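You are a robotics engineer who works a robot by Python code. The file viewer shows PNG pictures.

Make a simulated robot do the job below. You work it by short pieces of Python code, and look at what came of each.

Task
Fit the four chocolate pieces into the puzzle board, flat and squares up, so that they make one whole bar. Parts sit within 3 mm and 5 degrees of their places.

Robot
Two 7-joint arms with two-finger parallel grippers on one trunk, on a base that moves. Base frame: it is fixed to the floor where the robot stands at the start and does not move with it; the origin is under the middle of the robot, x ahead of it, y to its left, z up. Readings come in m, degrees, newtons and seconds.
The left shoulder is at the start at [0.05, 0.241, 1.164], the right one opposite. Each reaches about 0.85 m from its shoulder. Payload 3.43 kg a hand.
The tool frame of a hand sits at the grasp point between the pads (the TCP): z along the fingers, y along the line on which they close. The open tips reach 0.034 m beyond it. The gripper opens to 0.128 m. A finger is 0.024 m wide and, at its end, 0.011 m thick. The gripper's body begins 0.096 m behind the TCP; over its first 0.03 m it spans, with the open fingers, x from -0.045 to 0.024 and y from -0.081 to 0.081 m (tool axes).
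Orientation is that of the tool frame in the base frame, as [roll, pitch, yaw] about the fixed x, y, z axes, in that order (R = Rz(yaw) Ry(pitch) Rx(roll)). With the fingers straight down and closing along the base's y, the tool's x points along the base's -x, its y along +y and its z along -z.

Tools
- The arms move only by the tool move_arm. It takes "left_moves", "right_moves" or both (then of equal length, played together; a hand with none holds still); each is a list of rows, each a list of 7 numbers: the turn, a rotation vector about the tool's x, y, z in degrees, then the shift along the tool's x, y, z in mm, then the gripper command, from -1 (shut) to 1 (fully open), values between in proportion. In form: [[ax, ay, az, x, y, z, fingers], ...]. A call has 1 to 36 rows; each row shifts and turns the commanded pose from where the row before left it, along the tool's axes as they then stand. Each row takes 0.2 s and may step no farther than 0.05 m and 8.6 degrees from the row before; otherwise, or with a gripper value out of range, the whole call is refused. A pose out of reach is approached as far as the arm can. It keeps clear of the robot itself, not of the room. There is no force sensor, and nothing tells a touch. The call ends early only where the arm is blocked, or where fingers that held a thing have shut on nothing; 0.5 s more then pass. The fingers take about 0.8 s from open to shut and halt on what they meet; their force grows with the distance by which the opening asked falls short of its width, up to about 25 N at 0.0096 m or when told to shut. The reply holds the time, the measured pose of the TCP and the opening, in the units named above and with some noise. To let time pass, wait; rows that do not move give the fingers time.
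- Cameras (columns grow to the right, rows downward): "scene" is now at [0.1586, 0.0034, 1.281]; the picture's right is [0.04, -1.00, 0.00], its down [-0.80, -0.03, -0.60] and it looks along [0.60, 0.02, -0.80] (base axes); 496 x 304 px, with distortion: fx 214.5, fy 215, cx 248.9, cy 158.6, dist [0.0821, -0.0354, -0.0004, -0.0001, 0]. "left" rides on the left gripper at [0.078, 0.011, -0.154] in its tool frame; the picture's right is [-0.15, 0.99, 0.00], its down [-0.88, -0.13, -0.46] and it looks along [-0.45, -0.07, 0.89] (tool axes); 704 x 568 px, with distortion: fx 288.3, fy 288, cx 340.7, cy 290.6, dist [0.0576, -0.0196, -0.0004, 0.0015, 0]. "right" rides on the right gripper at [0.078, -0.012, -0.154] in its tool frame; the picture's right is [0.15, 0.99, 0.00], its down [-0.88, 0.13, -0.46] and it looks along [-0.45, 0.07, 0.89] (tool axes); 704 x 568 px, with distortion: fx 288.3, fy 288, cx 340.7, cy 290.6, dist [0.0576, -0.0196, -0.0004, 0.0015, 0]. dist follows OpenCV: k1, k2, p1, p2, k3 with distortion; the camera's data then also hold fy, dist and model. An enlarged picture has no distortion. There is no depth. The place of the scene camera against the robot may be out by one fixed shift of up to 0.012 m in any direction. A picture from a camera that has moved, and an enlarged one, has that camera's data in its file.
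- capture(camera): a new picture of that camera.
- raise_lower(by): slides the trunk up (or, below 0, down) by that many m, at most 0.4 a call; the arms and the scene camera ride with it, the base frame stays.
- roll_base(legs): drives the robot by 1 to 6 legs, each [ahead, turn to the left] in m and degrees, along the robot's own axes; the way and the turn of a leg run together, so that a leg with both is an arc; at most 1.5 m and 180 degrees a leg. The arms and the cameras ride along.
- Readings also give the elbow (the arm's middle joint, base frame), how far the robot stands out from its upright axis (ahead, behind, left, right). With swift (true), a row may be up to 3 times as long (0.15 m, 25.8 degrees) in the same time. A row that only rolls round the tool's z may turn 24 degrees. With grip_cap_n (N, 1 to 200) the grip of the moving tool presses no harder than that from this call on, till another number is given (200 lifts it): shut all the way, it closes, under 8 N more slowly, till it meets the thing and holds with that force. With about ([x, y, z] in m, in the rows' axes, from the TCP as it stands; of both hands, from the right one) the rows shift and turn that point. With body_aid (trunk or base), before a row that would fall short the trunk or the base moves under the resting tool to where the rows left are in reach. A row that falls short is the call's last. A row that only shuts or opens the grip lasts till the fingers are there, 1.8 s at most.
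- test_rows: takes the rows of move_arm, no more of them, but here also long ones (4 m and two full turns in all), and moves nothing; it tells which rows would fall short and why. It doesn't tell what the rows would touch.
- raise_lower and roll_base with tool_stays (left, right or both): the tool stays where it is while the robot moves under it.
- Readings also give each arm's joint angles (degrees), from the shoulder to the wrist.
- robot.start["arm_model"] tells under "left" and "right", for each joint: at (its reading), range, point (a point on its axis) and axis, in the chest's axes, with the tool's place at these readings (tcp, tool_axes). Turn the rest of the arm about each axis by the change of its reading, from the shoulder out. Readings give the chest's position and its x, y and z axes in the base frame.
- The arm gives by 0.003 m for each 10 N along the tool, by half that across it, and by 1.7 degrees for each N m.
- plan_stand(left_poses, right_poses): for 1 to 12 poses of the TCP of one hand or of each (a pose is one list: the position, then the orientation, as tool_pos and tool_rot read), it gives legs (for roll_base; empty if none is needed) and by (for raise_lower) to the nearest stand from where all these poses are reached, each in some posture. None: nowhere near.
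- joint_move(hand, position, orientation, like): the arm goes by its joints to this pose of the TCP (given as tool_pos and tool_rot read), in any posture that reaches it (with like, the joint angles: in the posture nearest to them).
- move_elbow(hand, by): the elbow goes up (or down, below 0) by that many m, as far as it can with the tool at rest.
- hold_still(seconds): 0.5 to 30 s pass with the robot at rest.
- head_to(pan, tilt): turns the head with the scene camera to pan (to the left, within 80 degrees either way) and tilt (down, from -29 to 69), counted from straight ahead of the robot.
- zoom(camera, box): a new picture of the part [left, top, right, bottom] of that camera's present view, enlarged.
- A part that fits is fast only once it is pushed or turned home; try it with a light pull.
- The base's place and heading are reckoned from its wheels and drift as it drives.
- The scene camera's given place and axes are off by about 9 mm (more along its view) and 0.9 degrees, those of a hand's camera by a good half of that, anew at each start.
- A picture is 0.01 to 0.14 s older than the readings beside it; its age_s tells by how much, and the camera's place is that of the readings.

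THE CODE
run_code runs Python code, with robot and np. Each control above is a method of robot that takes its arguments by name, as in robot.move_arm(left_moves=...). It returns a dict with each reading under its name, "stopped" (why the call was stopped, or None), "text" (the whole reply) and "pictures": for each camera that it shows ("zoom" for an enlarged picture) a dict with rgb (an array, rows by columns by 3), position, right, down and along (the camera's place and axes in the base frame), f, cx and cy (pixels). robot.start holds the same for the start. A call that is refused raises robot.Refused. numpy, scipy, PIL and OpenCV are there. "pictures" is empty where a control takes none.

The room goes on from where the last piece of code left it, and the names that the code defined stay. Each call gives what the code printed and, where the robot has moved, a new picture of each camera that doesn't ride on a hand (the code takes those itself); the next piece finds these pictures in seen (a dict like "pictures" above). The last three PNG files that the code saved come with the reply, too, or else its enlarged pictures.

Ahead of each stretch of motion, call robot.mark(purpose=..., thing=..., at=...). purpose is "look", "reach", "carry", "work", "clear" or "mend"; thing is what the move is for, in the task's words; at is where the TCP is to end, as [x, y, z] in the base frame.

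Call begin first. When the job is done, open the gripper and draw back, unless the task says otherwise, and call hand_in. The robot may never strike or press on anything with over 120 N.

Request:
begin()

```text
The code runs in /workdir/runs/start0.
time: 0.0
left_tool_pos: [0.2773, 0.1248, 1.0723]
left_tool_rot: [-180.0, -0.1, 179.9]
left_gripper_width: 0.1281
left_joint angles: [111.6, 39.6, -79.1, 130.3, -61.0, 97.2, -85.7]
left_elbow: [0.2825, 0.4241, 1.2627]
right_tool_pos: [0.3314, -0.1699, 1.0375]
right_tool_rot: [179.9, 0.0, -180.0]
right_gripper_width: 0.1278
right_joint angles: [83.0, 42.7, -58.5, 126.5, -77.7, 114.4, -95.0]
right_elbow: [0.2898, -0.4407, 1.145]
trunk travel left (down, up): [-0.336, 0.065]
robot x, y, heading: [0.0004, -0.001, 0.2]
stands out: [0.377, 0.28, 0.487, 0.509]
chest position: [0.0005, 0.0006, 1.166]
chest axes: [[1.0, 0.0, 0.0], [0.0, 1.0, 0.0], [0.0, 0.0, 1.0]]
head pan, tilt: [2.2, 53.3]
at 0 s; pictures: scene
```

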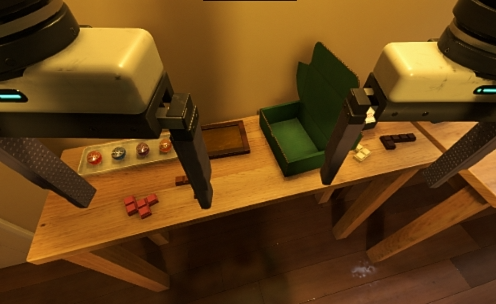

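```python
from PIL import Image
import json
print({k:v for k,v in robot.start.items() if k not in('pictures',)})
def save(p,name,s=1):
    im=Image.fromarray(p['rgb'])
    if s!=1: im=im.resize((int(im.width*s),int(im.height*s)),Image.LANCZOS)
    im.save(name)
def info(p): return {k:v for k,v in p.items() if k!='rgb'}
s0=robot.start['pictures']['scene']
print(info(s0))
save(s0,'s0.png',3)
l0=robot.capture(camera='left')['pictures']['left']; print(info(l0)); save(l0,'l0.png',1.5)
r0=robot.capture(camera='right')['pictures']['right']; print(info(r0)); save(r0,'r0.png',1.5)
```

```text
{'stopped': None, 'text': 'time: 0.0\nleft_tool_pos: [0.2773, 0.1248, 1.0723]\nleft_tool_rot: [-180.0, -0.1, 179.9]\nleft_gripper_width: 0.1281\nleft_joint angles: [111.6, 39.6, -79.1, 130.3, -61.0, 97.2, -85.7]\nleft_elbow: [0.2825, 0.4241, 1.2627]\nright_tool_pos: [0.3314, -0.1699, 1.0375]\nright_tool_rot: [179.9, 0.0, -180.0]\nright_gripper_width: 0.1278\nright_joint angles: [83.0, 42.7, -58.5, 126.5, -77.7, 114.4, -95.0]\nright_elbow: [0.2898, -0.4407, 1.145]\ntrunk travel left (down, up): [-0.336, 0.065]\nrobot x, y, heading: [0.0004, -0.001, 0.2]\nstands out: [0.377, 0.28, 0.487, 0.509]\nchest position: [0.0005, 0.0006, 1.166]\nchest axes: [[1.0, 0.0, 0.0], [0.0, 1.0, 0.0], [0.0, 0.0, 1.0]]\nhead pan, tilt: [2.2, 53.3]', 'time': 0.0, 'left_tool_pos': [0.2773, 0.1248, 1.0723], 'left_tool_rot': [-180.0, -0.1, 179.9], 'left_gripper_width': 0.1281, 'left_joint angles': [111.6, 39.6, -79.1, 130.3, -61.0, 97.2, -85.7], 'left_elbow': [0.2825, 0.4241, 1.2627], 'right_tool_pos': [0.3314, -0.1699, 1.0375], 'right_tool_rot': [179.9, 0.0, -180.0], 'right_gripper_width': 0.1278, 'right_joint angles': [83.0, 42.7, -58.5, 126.5, -77.7, 114.4, -95.0], 'right_elbow': [0.2898, -0.4407, 1.145], 'trunk travel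 left (down, up)': [-0.336, 0.065], 'robot x, y, heading': [0.0004, -0.001, 0.2], 'stands out': [0.377, 0.28, 0.487, 0.509], 'chest position': [0.0005, 0.0006, 1.166], 'chest axes': [[1.0, 0.0, 0.0], [0.0, 1.0, 0.0], [0.0, 0.0, 1.0]], 'head pan, tilt': [2.2, 53.3], 'arm_model': {'left': {'at': [111.63, 39.58, -79.07, 130.35, -61.01, 97.16, -85.71], 'range': [[-66.0, 170.0], [-23.0, 147.0], [-147.0, 147.0], [2.0, 144.0], [-164.0, 164.0], [-115.0, 115.0], [-172.0, 172.0]], 'point': [[0.05, 0.1768, 0.0], [0.05, 0.2412, 0.0], [0.1166, 0.3004, 0.0264], [0.2823, 0.4235, 0.0962], [0.2928, 0.3285, 0.1179], [0.2777, 0.1267, 0.1437], [0.2777, 0.1266, 0.0887]], 'axis': [[0.0, -1.0, 0.0], [-0.3686, 0.0, 0.9296], [-0.7165, -0.6371, -0.2841], [0.4742, -0.1461, -0.8682], [0.0739, 0.9893, -0.1262], [0.9972, -0.0746, -0.001], [0.0011, 0.0014, 1.0]], 'slides': [False, False, False, False, False, False, False], 'tcp': [0.2775, 0.1263, -0.0923], 'tool_axes': [[-1.0, -0.0002, 0.0011], [-0.0002, 1.0, -0.0014], [-0.0011, -0.0014, -1.0]]}, 'right': {'at': [82.99, 42.7, -58.45, 126.49, -77.66, 114.36, -94.99], 'range': [[-66.0, 170.0], [-23.0, 147.0], [-147.0, 147.0], [2.0, 144.0], [-164.0, 164.0], [-115.0, 115.0], [-172.0, 172.0]], 'point': [[0.05, -0.1767, 0.0], [0.05, -0.2411, 0.0], [0.1178, -0.3042, -0.0083], [0.2889, -0.4388, -0.0188], [0.3157, -0.3552, 0.0248], [0.3318, -0.1703, 0.1093], [0.3318, -0.1702, 0.0543]], 'axis': [[0.0, -1.0, 0.0], [-0.1221, 0.0, -0.9925], [0.7295, -0.6781, -0.0897], [-0.2481, -0.3845, 0.8892], [0.0787, 0.9068, 0.4141], [-0.9962, 0.0866, -0.0002], [0.0004, 0.0018, -1.0]], 'slides': [False, False, False, False, False, False, False], 'tcp': [0.3319, -0.1698, -0.1267], 'tool_axes': [[-1.0, -0.0004, -0.0004], [-0.0004, 1.0, 0.0018], [0.0004, 0.0018, -1.0]]}}}
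{'position': array([0.1586, 0.0034, 1.281 ]), 'right': array([ 0.0384, -0.9993,  0.    ]), 'down': array([-0.8014, -0.0308, -0.5974]), 'along': array([ 0.5969,  0.0229, -0.802 ]), 'f': 214.5, 'cx': 248.9, 'cy': 158.6, 'fy': 215.0, 'dist': array([ 0.0821, -0.0354, -0.0004, -0.0001,  0.    ]), 'model': 'radial', 'age_s': 0.109}
{'position': array([0.1993, 0.1378, 1.2268]), 'right': array([ 0.1469,  0.9891, -0.0032]), 'down': array([ 0.8809, -0.1293,  0.4553]), 'along': array([ 0.4499, -0.0696, -0.8903]), 'f': 288.3, 'cx': 340.7, 'cy': 290.6, 'fy': 288.0, 'dist': array([ 0.0576, -0.0196, -0.0004,  0.0015,  0.    ]), 'model': 'radial', 'age_s': 0.106}
{'position': array([ 0.2544, -0.1815,  1.1915]), 'right': array([-0.1463,  0.9893,  0.0012]), 'down': array([0.8799, 0.1296, 0.4571]), 'along': array([ 0.452 ,  0.068 , -0.8894]), 'f': 288.3, 'cx': 340.7, 'cy': 290.6, 'fy': 288.0, 'dist': array([ 0.0576, -0.0196, -0.0004,  0.0015,  0.    ]), 'model': 'radial', 'age_s': 0.087}
at 0 s; pictures: s0.png, l0.png, r0.png
```

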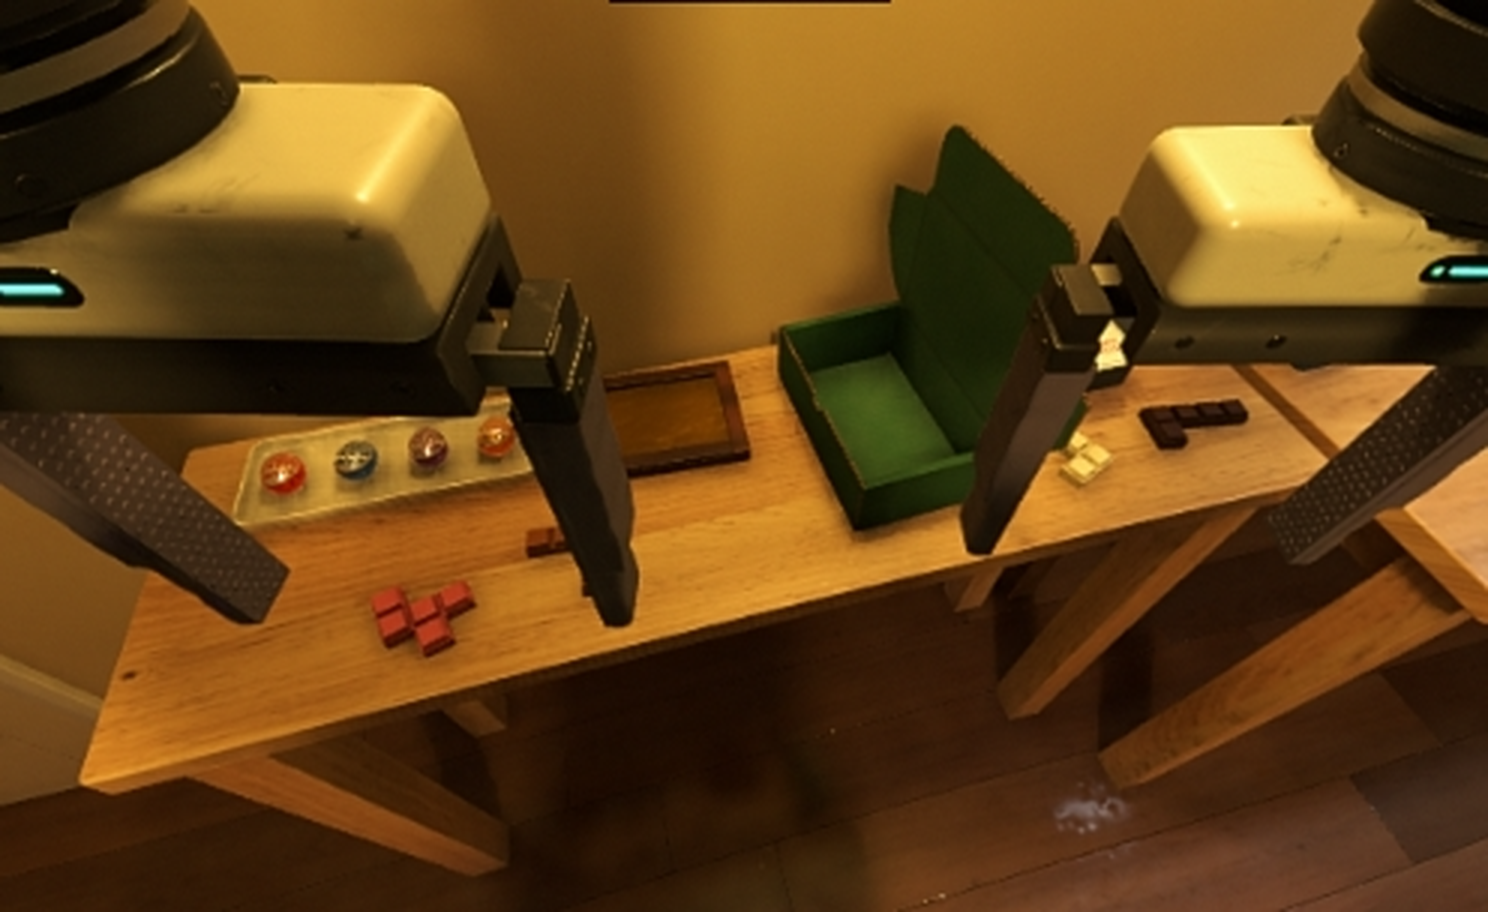

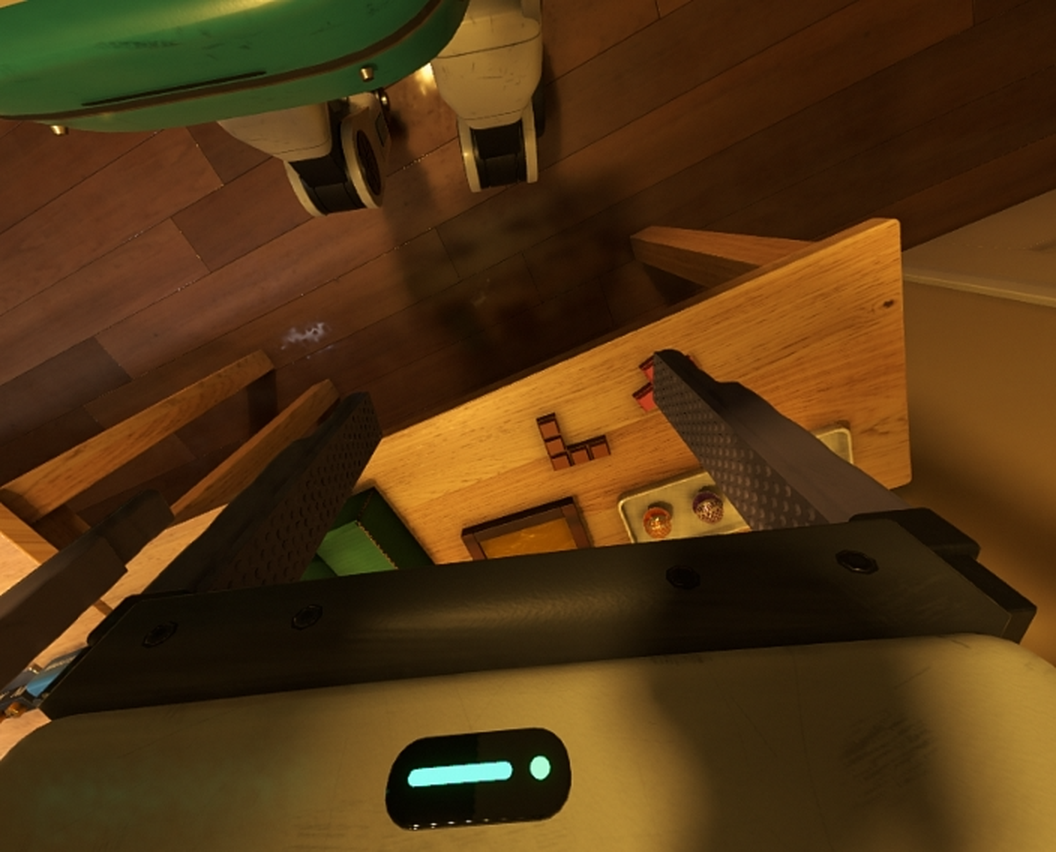

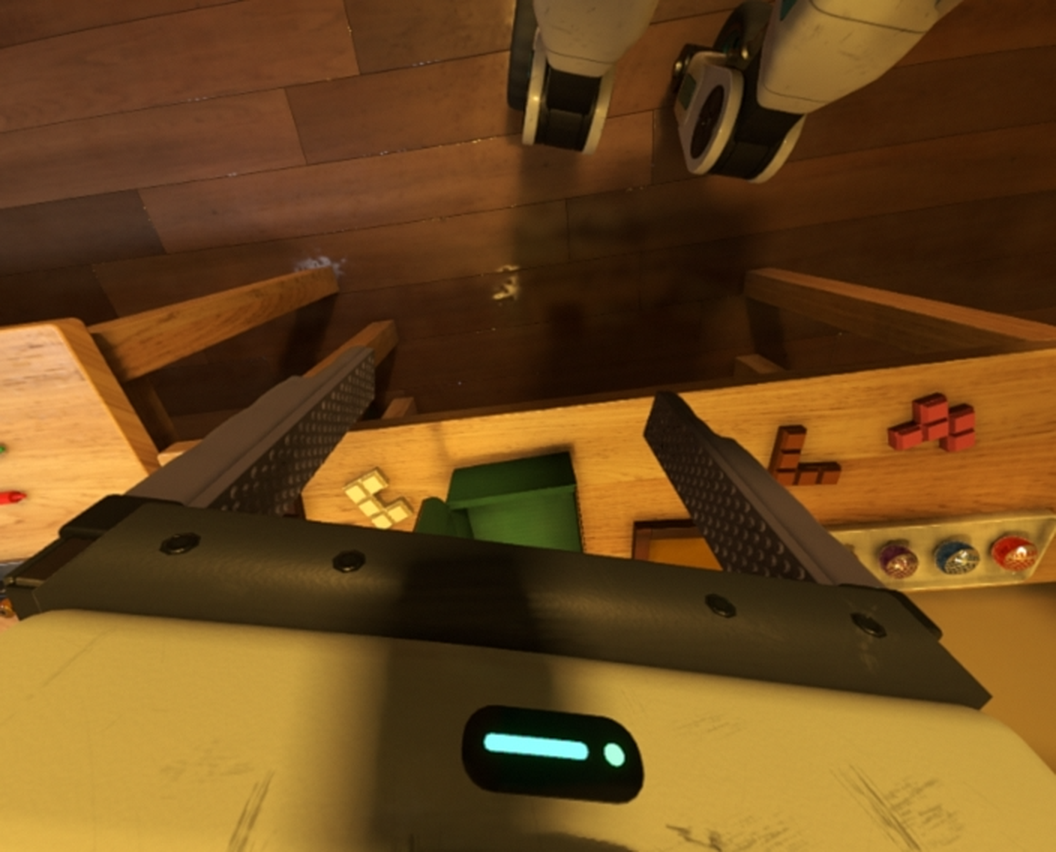

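```python
def zoom(cam,box):
    return robot.zoom(camera=cam,box=[int(b) for b in box])['pictures']['zoom']
Z={}
Z['s_red']=zoom('scene',[105,175,195,230]); 
Z['s_board']=zoom('scene',[180,110,270,165]);
Z['s_wd']=zoom('scene',[340,115,430,170]);
for k in Z: print(k,Z[k]['rgb'].shape,info(Z[k])); save(Z[k],k+'.png')
```

```text
s_red (305, 496, 3) {'position': array([0.1586, 0.0034, 1.281 ]), 'right': array([ 0.0384, -0.9993,  0.    ]), 'down': array([-0.8014, -0.0308, -0.5974]), 'along': array([ 0.5969,  0.0229, -0.802 ]), 'f': 1202.6, 'cx': 789.2, 'cy': -89.4, 'age_s': 0.109}
s_board (305, 496, 3) {'position': array([0.1586, 0.0034, 1.281 ]), 'right': array([ 0.0384, -0.9993,  0.    ]), 'down': array([-0.8014, -0.0308, -0.5974]), 'along': array([ 0.5969,  0.0229, -0.802 ]), 'f': 1189.2, 'cx': 379.0, 'cy': 268.6, 'age_s': 0.109}
s_wd (305, 496, 3) {'position': array([0.1586, 0.0034, 1.281 ]), 'right': array([ 0.0384, -0.9993,  0.    ]), 'down': array([-0.8014, -0.0308, -0.5974]), 'along': array([ 0.5969,  0.0229, -0.802 ]), 'f': 1211.5, 'cx': -497.9, 'cy': 241.8, 'age_s': 0.109}
at 0 s; pictures: s_red.png, s_board.png, s_wd.png
```

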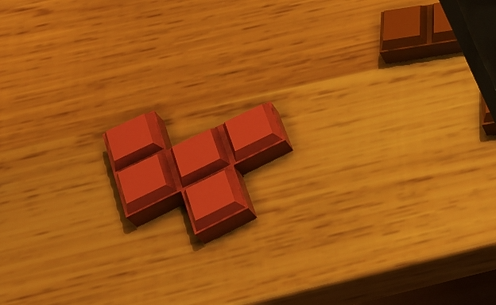

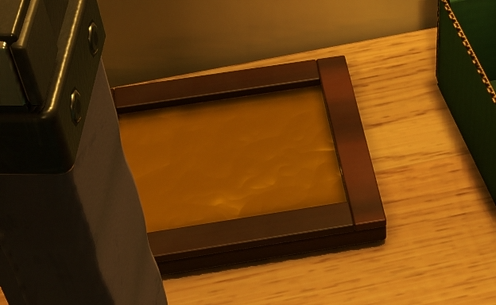

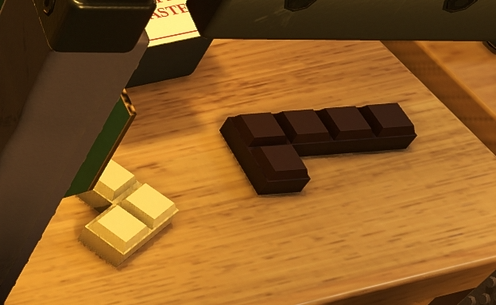

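```python
Z['r_white']=zoom('right',[190,280,310,376]); 
Z['r_rb']=zoom('right',[490,230,670,375]);
Z['l_b']=zoom('left',[290,260,440,381]);
for k in ['r_white','r_rb','l_b']: print(k,Z[k]['rgb'].shape,info(Z[k])); save(Z[k],k+'.png')
```

```text
r_white (570, 704, 3) {'position': array([ 0.2544, -0.1815,  1.1915]), 'right': array([-0.1463,  0.9893,  0.0012]), 'down': array([0.8799, 0.1296, 0.4571]), 'along': array([ 0.452 ,  0.068 , -0.8894]), 'f': 1714.7, 'cx': 885.8, 'cy': 63.3, 'age_s': 0.087}
r_rb (570, 704, 3) {'position': array([ 0.2544, -0.1815,  1.1915]), 'right': array([-0.1463,  0.9893,  0.0012]), 'down': array([0.8799, 0.1296, 0.4571]), 'along': array([ 0.452 ,  0.068 , -0.8894]), 'f': 1151.3, 'cx': -569.2, 'cy': 238.0, 'age_s': 0.087}
l_b (570, 704, 3) {'position': array([0.1993, 0.1378, 1.2268]), 'right': array([ 0.1469,  0.9891, -0.0032]), 'down': array([ 0.8809, -0.1293,  0.4553]), 'along': array([ 0.4499, -0.0696, -0.8903]), 'f': 1361.2, 'cx': 239.0, 'cy': 144.5, 'age_s': 0.106}
at 0 s; pictures: r_white.png, r_rb.png, l_b.png
```

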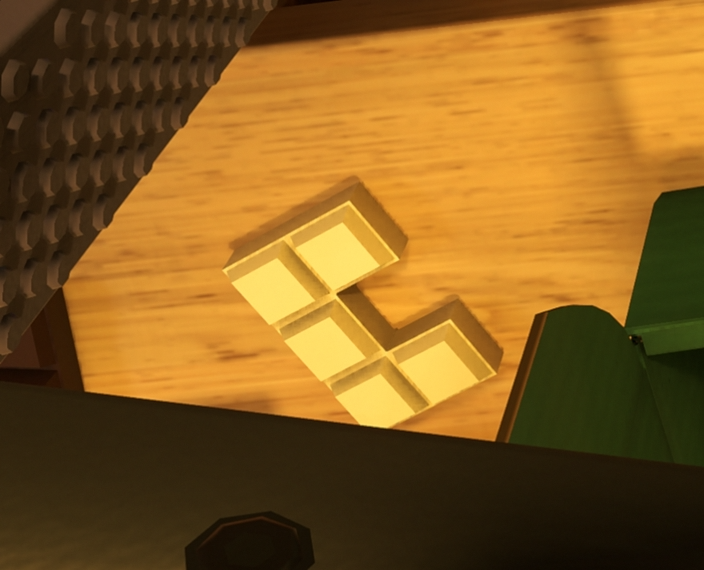

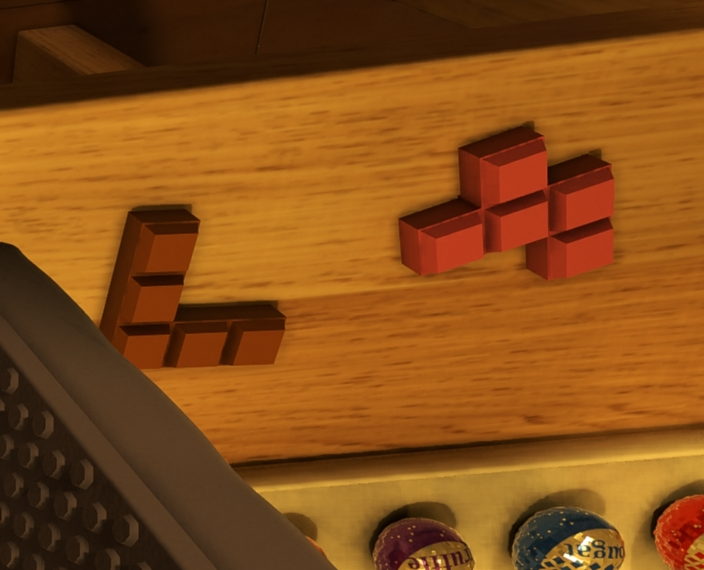

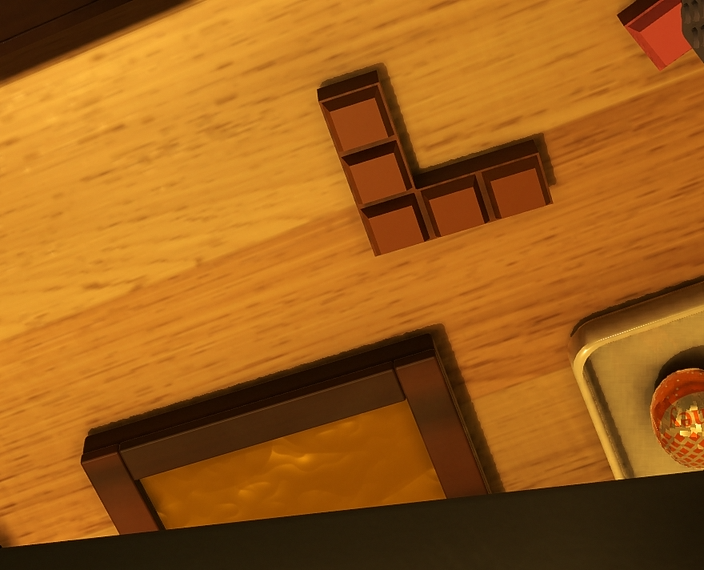

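```python
import cv2
from scipy.spatial.transform import Rotation as Rot
from scipy.optimize import least_squares
def Kmat(p): return np.array([[p['f'],0,p['cx']],[0,p.get('fy',p['f']),p['cy']],[0,0,1.]])
def Rcam(p):
    R=np.array([p['right'],p['down'],p['along']]).T
    u,s,vt=np.linalg.svd(R); return u@vt
def ray(p,uv):
    uv=np.array(uv,float).reshape(-1,1,2)
    n=cv2.undistortPoints(uv,Kmat(p),p.get('dist',None)).reshape(-1,2)
    d=np.c_[n,np.ones(len(n))]@Rcam(p).T
    return d/np.linalg.norm(d,axis=1)[:,None]
def proj(p,X):
    X=np.array(X,float).reshape(-1,3)
    c=(X-p['position'])@Rcam(p)
    uv,_=cv2.projectPoints(c,np.zeros(3),np.zeros(3),Kmat(p),p.get('dist',None))
    return uv.reshape(-1,2)
def onz(p,uv,z):
    d=ray(p,uv); o=np.array(p['position']); return o+d*((z-o[2])/d[:,2])[:,None]
def tri(obs):
    A=np.zeros((3,3));b=np.zeros(3)
    for p,uv in obs:
        d=ray(p,uv)[0];M=np.eye(3)-np.outer(d,d);A+=M;b+=M@p['position']
    X=np.linalg.solve(A,b)
    return X,[np.round(proj(p,X)[0]-uv,1) for p,uv in obs]
np.set_printoptions(precision=4,suppress=True)
print(tri([(Z['l_b'],(516,193)),(Z['r_rb'],(258,348)),(Z['s_red'],(402,24))]))
print(tri([(Z['l_b'],(516,193)),(Z['r_rb'],(258,348))]))
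print(tri([(Z['l_b'],(360,123)),(Z['r_rb'],(170,253))]))
print(tri([(Z['s_red'],(250,127)),(Z['r_rb'],(459,249))]))
print(tri([(Z['s_red'],(130,137)),(Z['r_rb'],(589,254))]))
print(tri([(Z['s_wd'],(121,223)),(Z['r_white'],(342,254))]))
print(tri([(Z['s_wd'],(151,201)),(Z['r_white'],(273,290))]))
```

```text
(array([0.4612, 0.2037, 0.7783]), [array([ 1.9, -0.8]), array([ 0.6, -8.5]), array([ 1.9, -7.8])])
(array([0.4624, 0.203 , 0.7799]), [array([1. , 4.5]), array([-0. , -4.1])])
(array([0.4258, 0.1481, 0.7777]), [array([1. , 4.5]), array([ 0.2, -4.2])])
(array([0.4051, 0.2637, 0.7757]), [array([-0.7, -9.1]), array([ -0.7, -10.3])])
(array([0.3993, 0.3185, 0.7744]), [array([ -0.6, -10.6]), array([ -0.8, -11.9])])
(array([ 0.5308, -0.2873,  0.8074]), [array([1.2, 5.7]), array([ 0.6, 10.7])])
(array([ 0.5453, -0.3058,  0.8075]), [array([1.1, 5.7]), array([ 0.3, 10.7])])
at 0 s; pictures: none, as the robot has not moved
```

```python
from PIL import ImageDraw
def ortho(p,z,xr,yr,res=0.001,grid=0.05):
    xs=np.arange(xr[1],xr[0],-res); ys=np.arange(yr[1],yr[0],-res)
    X,Y=np.meshgrid(xs,ys,indexing='ij')
    P=np.c_[X.ravel(),Y.ravel(),np.full(X.size,z)]
    c=(P-p['position'])@Rcam(p)
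    x=c[:,0]/c[:,2];y=c[:,1]/c[:,2]
    r2=x*x+y*y
    if 'dist' in p:
        k1,k2,p1,p2,k3=p['dist']; rad=1+k1*r2+k2*r2*r2
        x,y=x*rad+2*p1*x*y+p2*(r2+2*x*x), y*rad+p1*(r2+2*y*y)+2*p2*x*y
    u=x*p['f']+p['cx'];v=y*p.get('fy',p['f'])+p['cy']
    u[(c[:,2]<=0)|(r2>2.8)]=-100
    im=cv2.remap(p['rgb'],u.reshape(X.shape).astype('f4'),v.reshape(X.shape).astype('f4'),cv2.INTER_CUBIC)
    im=Image.fromarray(im)
    if grid:
        d=ImageDraw.Draw(im,'RGBA')
        for gx in np.arange(np.ceil(xr[0]/grid),xr[1]/grid)*grid:
            r=(xr[1]-gx)/res; d.line([(0,r),(im.width,r)],fill=(0,255,255,70)); d.text((2,r),'%.3f'%gx,fill=(255,255,255,255))
        for gy in np.arange(np.ceil(yr[0]/grid),yr[1]/grid)*grid:
            r=(yr[1]-gy)/res; d.line([(r,0),(r,im.height)],fill=(0,255,255,70)); d.text((r,2),'%.3f'%gy,fill=(255,255,255,255))
    return im
ortho(s0,0.775,(0.2,0.85),(-0.65,0.6),0.0009).save('a.png')
ortho(l0,0.775,(0.2,0.85),(-0.65,0.6),0.0009).save('b.png')
ortho(r0,0.775,(0.2,0.85),(-0.65,0.6),0.0009).save('c.png')
```

```text
at 0 s; pictures: a.png, b.png, c.png
```

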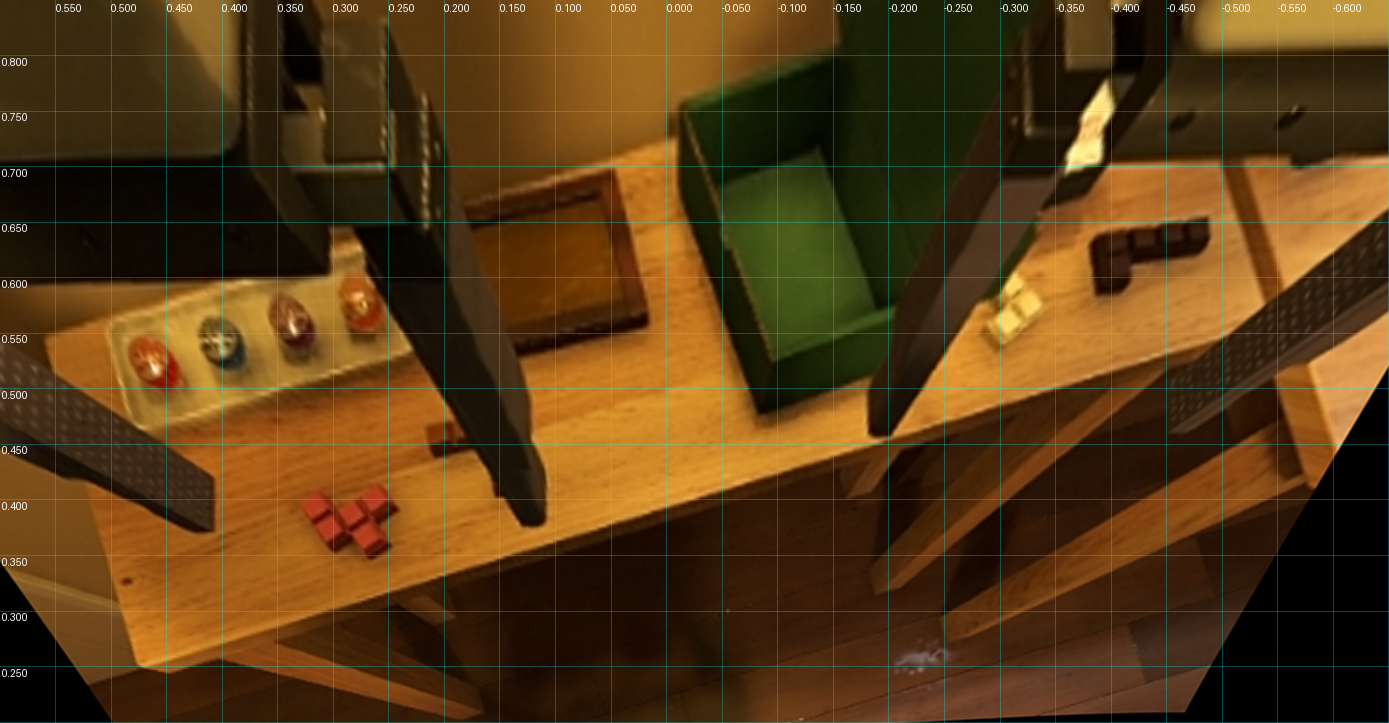

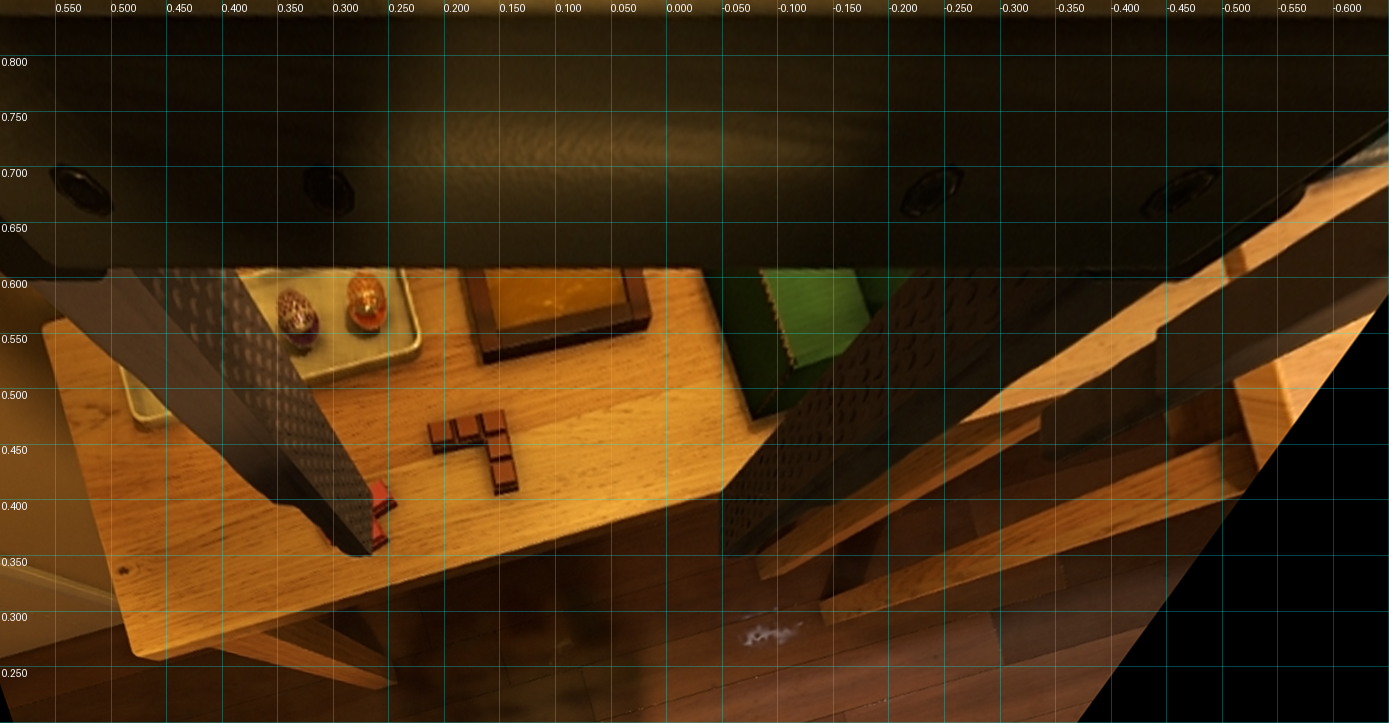

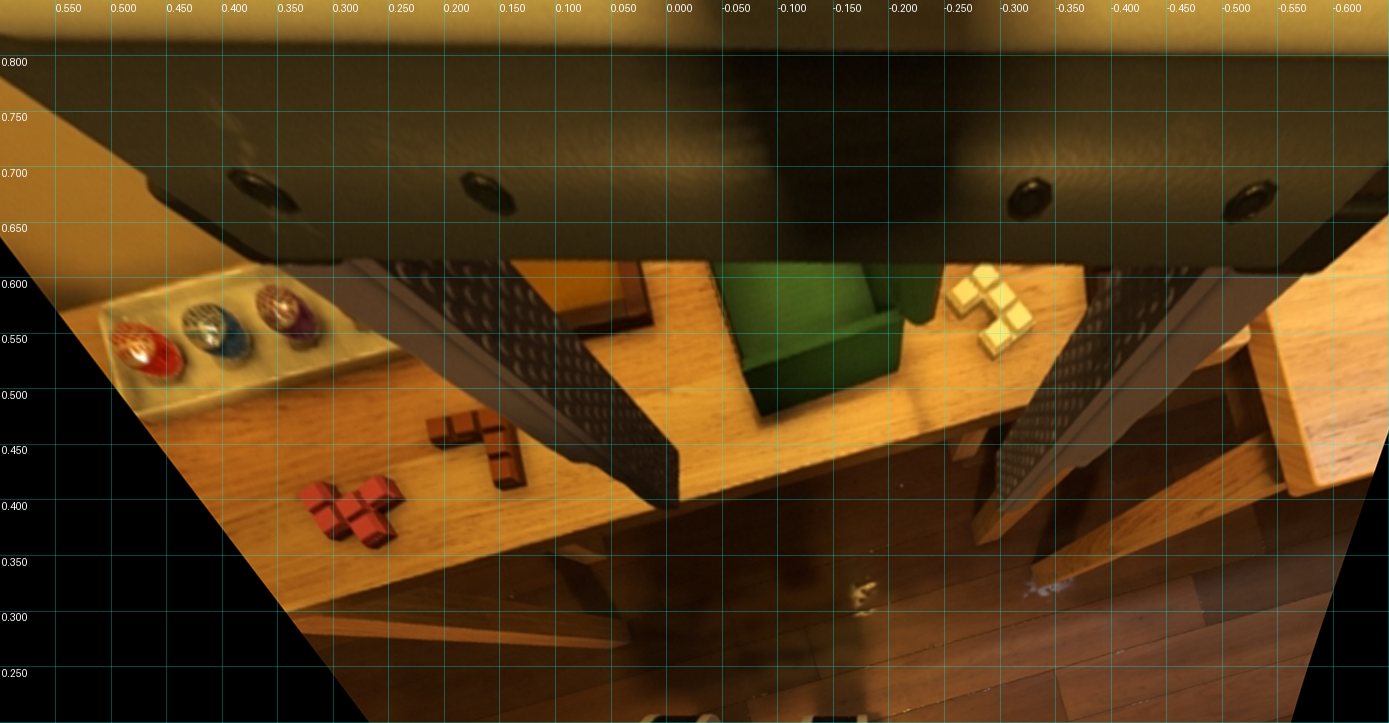

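```python
shapes={'L':["XXXX","X..."],'F':["X..","XXX",".X."],'V':["XXX","..X","..X"],'U':["XX",".X","XX"]}
def cells(s): return [(r,c) for r,row in enumerate(s) for c,ch in enumerate(row) if ch=='X']
def rotc(cs,k):
    for _ in range(k): cs=[(-c,r) for r,c in cs]   # CCW as seen from above
    r0_=min(r for r,c in cs);c0=min(c for r,c in cs); return [(r-r0_,c-c0) for r,c in cs]
sols=[]
def rec(names,used,pl):
    if not names: sols.append(dict(pl));return
    n=names[0]
    for k in range(4):
        cs=rotc(cells(shapes[n]),k)
        for r in range(4):
            for c in range(5):
                q={(a+r,b+c) for a,b in cs}
                if all(a<4 and b<5 for a,b in q) and not q&used: rec(names[1:],used|q,pl+[(n,(k,q))])
rec(list(shapes),set(),[])
for s in sols:
    g=[['.']*5 for _ in range(4)]
    for n,(k,q) in s.items():
        for a,b in q:g[a][b]=n
    print({n:k*90 for n,(k,q) in s.items()});print('\n'.join(''.join(r) for r in g))
Z['r_red']=zoom('right',[580,250,660,315]);Z['r_w2']=zoom('right',[218,302,288,359]);Z['s_box']=zoom('scene',[235,30,435,185])
save(Z['r_red'],'a.png',1.6);save(Z['r_w2'],'b.png',1.6);save(Z['s_box'],'c.png',2.4)
print(info(Z['r_red']),Z['r_red']['rgb'].shape,Z['s_box']['rgb'].shape)
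```

```text
{'L': 90, 'F': 270, 'V': 270, 'U': 180}
LUUFF
LUFFV
LUUFV
LLVVV
{'L': 270, 'F': 90, 'V': 90, 'U': 0}
VVVLL
VFUUL
VFFUL
FFUUL
{'position': array([ 0.2544, -0.1815,  1.1915]), 'right': array([-0.1463,  0.9893,  0.0012]), 'down': array([0.8799, 0.1296, 0.4571]), 'along': array([ 0.452 ,  0.068 , -0.8894]), 'f': 2602.2, 'cx': -2072.2, 'cy': 354.8, 'age_s': 0.087} (570, 704, 3) (305, 496, 3)
at 0 s; pictures: a.png, b.png, c.png
```

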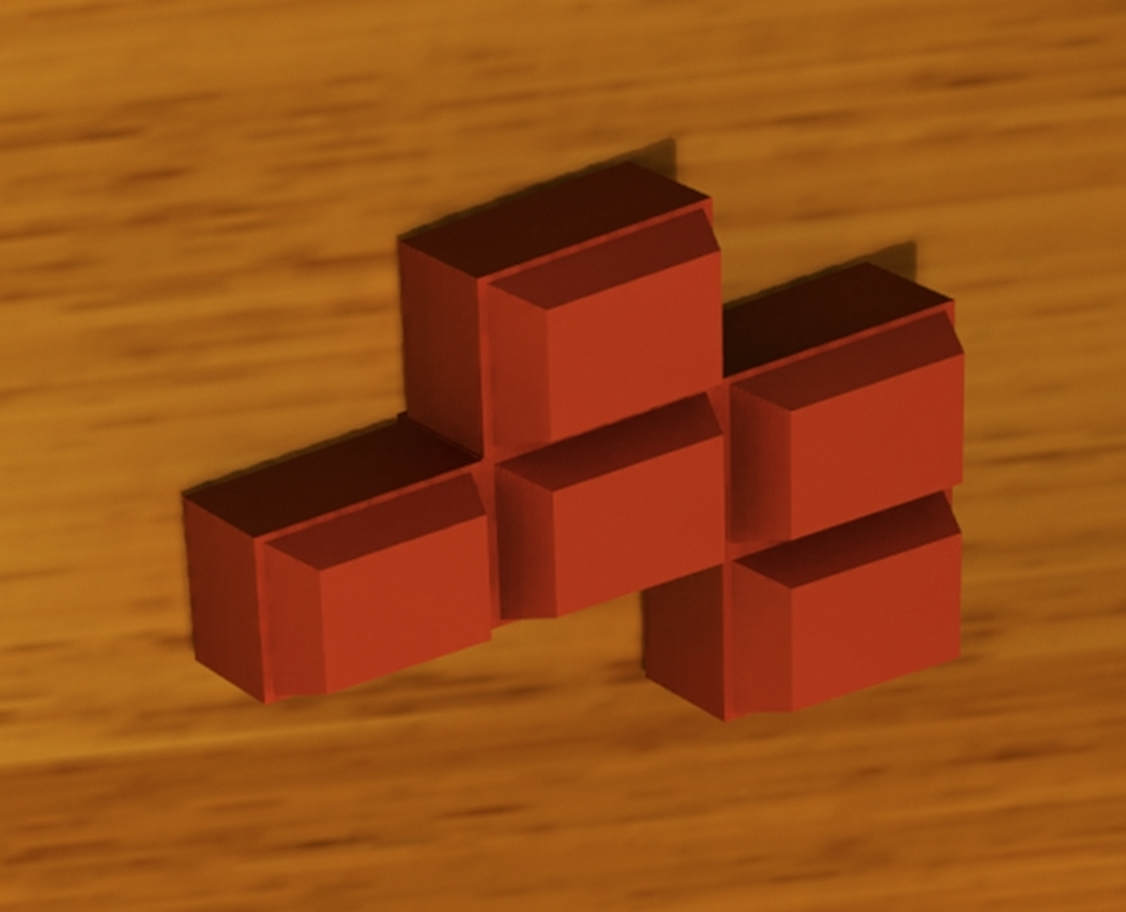

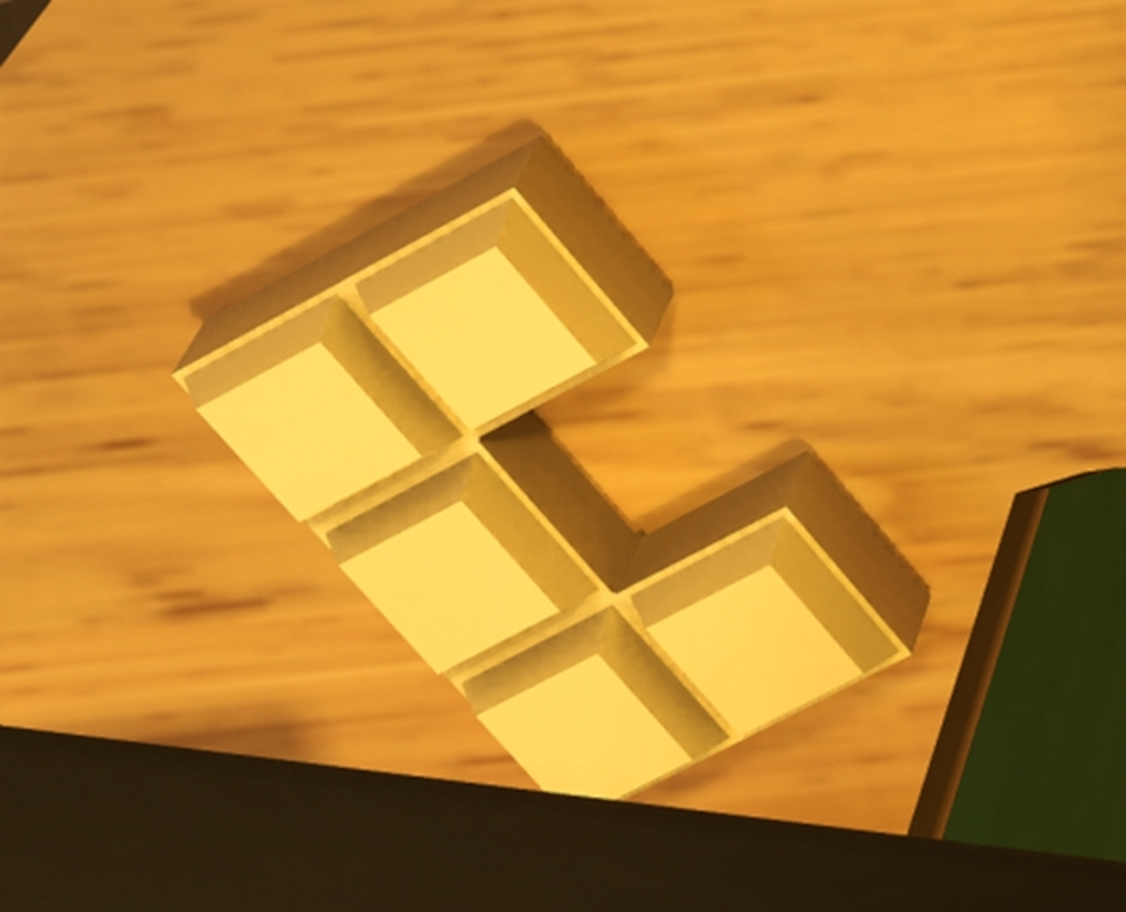

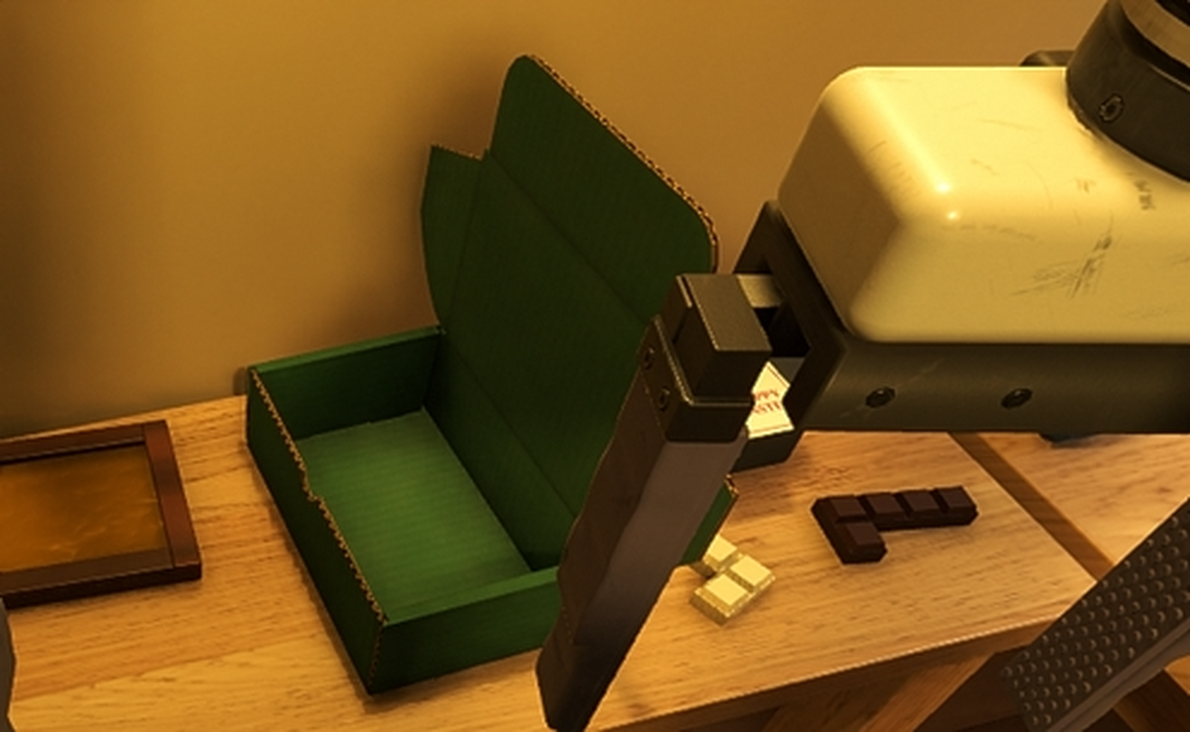

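```python
def Rz2(a): c,s=np.cos(a),np.sin(a); return np.array([[c,-s],[s,c]])
# piece frame: x = -v*p (up in the top view), y = -u*p
def pix(uv,s): return (np.array(uv,float)+0.5)/s-0.5
tops={(1.5,2.5):[(548,309),(720,250),(722,383),(552,443)],(2.5,1.5):[(321,571),(486,513),(490,638),(327,693)],(.5,1.5):[(791,411),(964,351),(962,482),(791,541)],(.5,.5):[(791,589),(961,531),(959,655),(791,711)],(1.5,1.5):[(553,491),(722,433),(724,562),(556,617)]}
sg=[(1,1),(-1,1),(-1,-1),(1,-1)]
slab=[((1.5,2.5),(1,1),(478,277),(399,241)),((1.5,2.5),(-1,1),(711,198),(631,161)),((.5,1.5),(-1,1),(953,299),(868,262)),((2.5,1.5),(1,1),(255,538),(184,499)),((2.5,1.5),(1,-1),(266,703),(196,660)),((.5,.5),(1,-1),(725,720),(646,677))]
def res(q):
    x,y,a,p,wt,ws,h1,h2=q; zt=0.778; P=[];U=[]
    def W(u,v,z): return [*(np.array([x,y])+Rz2(a)@[-v,-u]),z]
    for c,l in tops.items():
        for s,uv in zip(sg,l): P.append(W(c[0]*p+s[0]*wt/2,c[1]*p+s[1]*wt/2,zt));U.append(uv)
    for c,s,t,b in slab:
        P.append(W(c[0]*p+s[0]*ws/2,c[1]*p+s[1]*ws/2,zt-h2));U.append(t)
        P.append(W(c[0]*p+s[0]*ws/2,c[1]*p+s[1]*ws/2,zt-h2-h1));U.append(b)
    return (proj(Z['r_red'],P)-pix(U,1.6)).ravel()
o=least_squares(res,[0.41,0.33,0.5,0.023,0.016,0.022,0.01,0.005],x_scale=0.01);print(o.x*1000,np.degrees(o.x[2]),np.abs(o.fun).max())
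Z['s_b2']=zoom('scene',[200,112,256,162]);Z['l_b2']=zoom('left',[300,310,404,394]);Z['r_b2']=zoom('right',[412,330,482,387])
save(Z['s_b2'],'a.png',3);save(Z['l_b2'],'b.png',2);save(Z['r_b2'],'c.png',2)
```

```text
[406.2042 334.347  570.8225  24.0528  17.2498  23.3557  10.5325   5.0439] 32.70571945483468 1.6890766946949043
at 0 s; pictures: a.png, b.png, c.png
```

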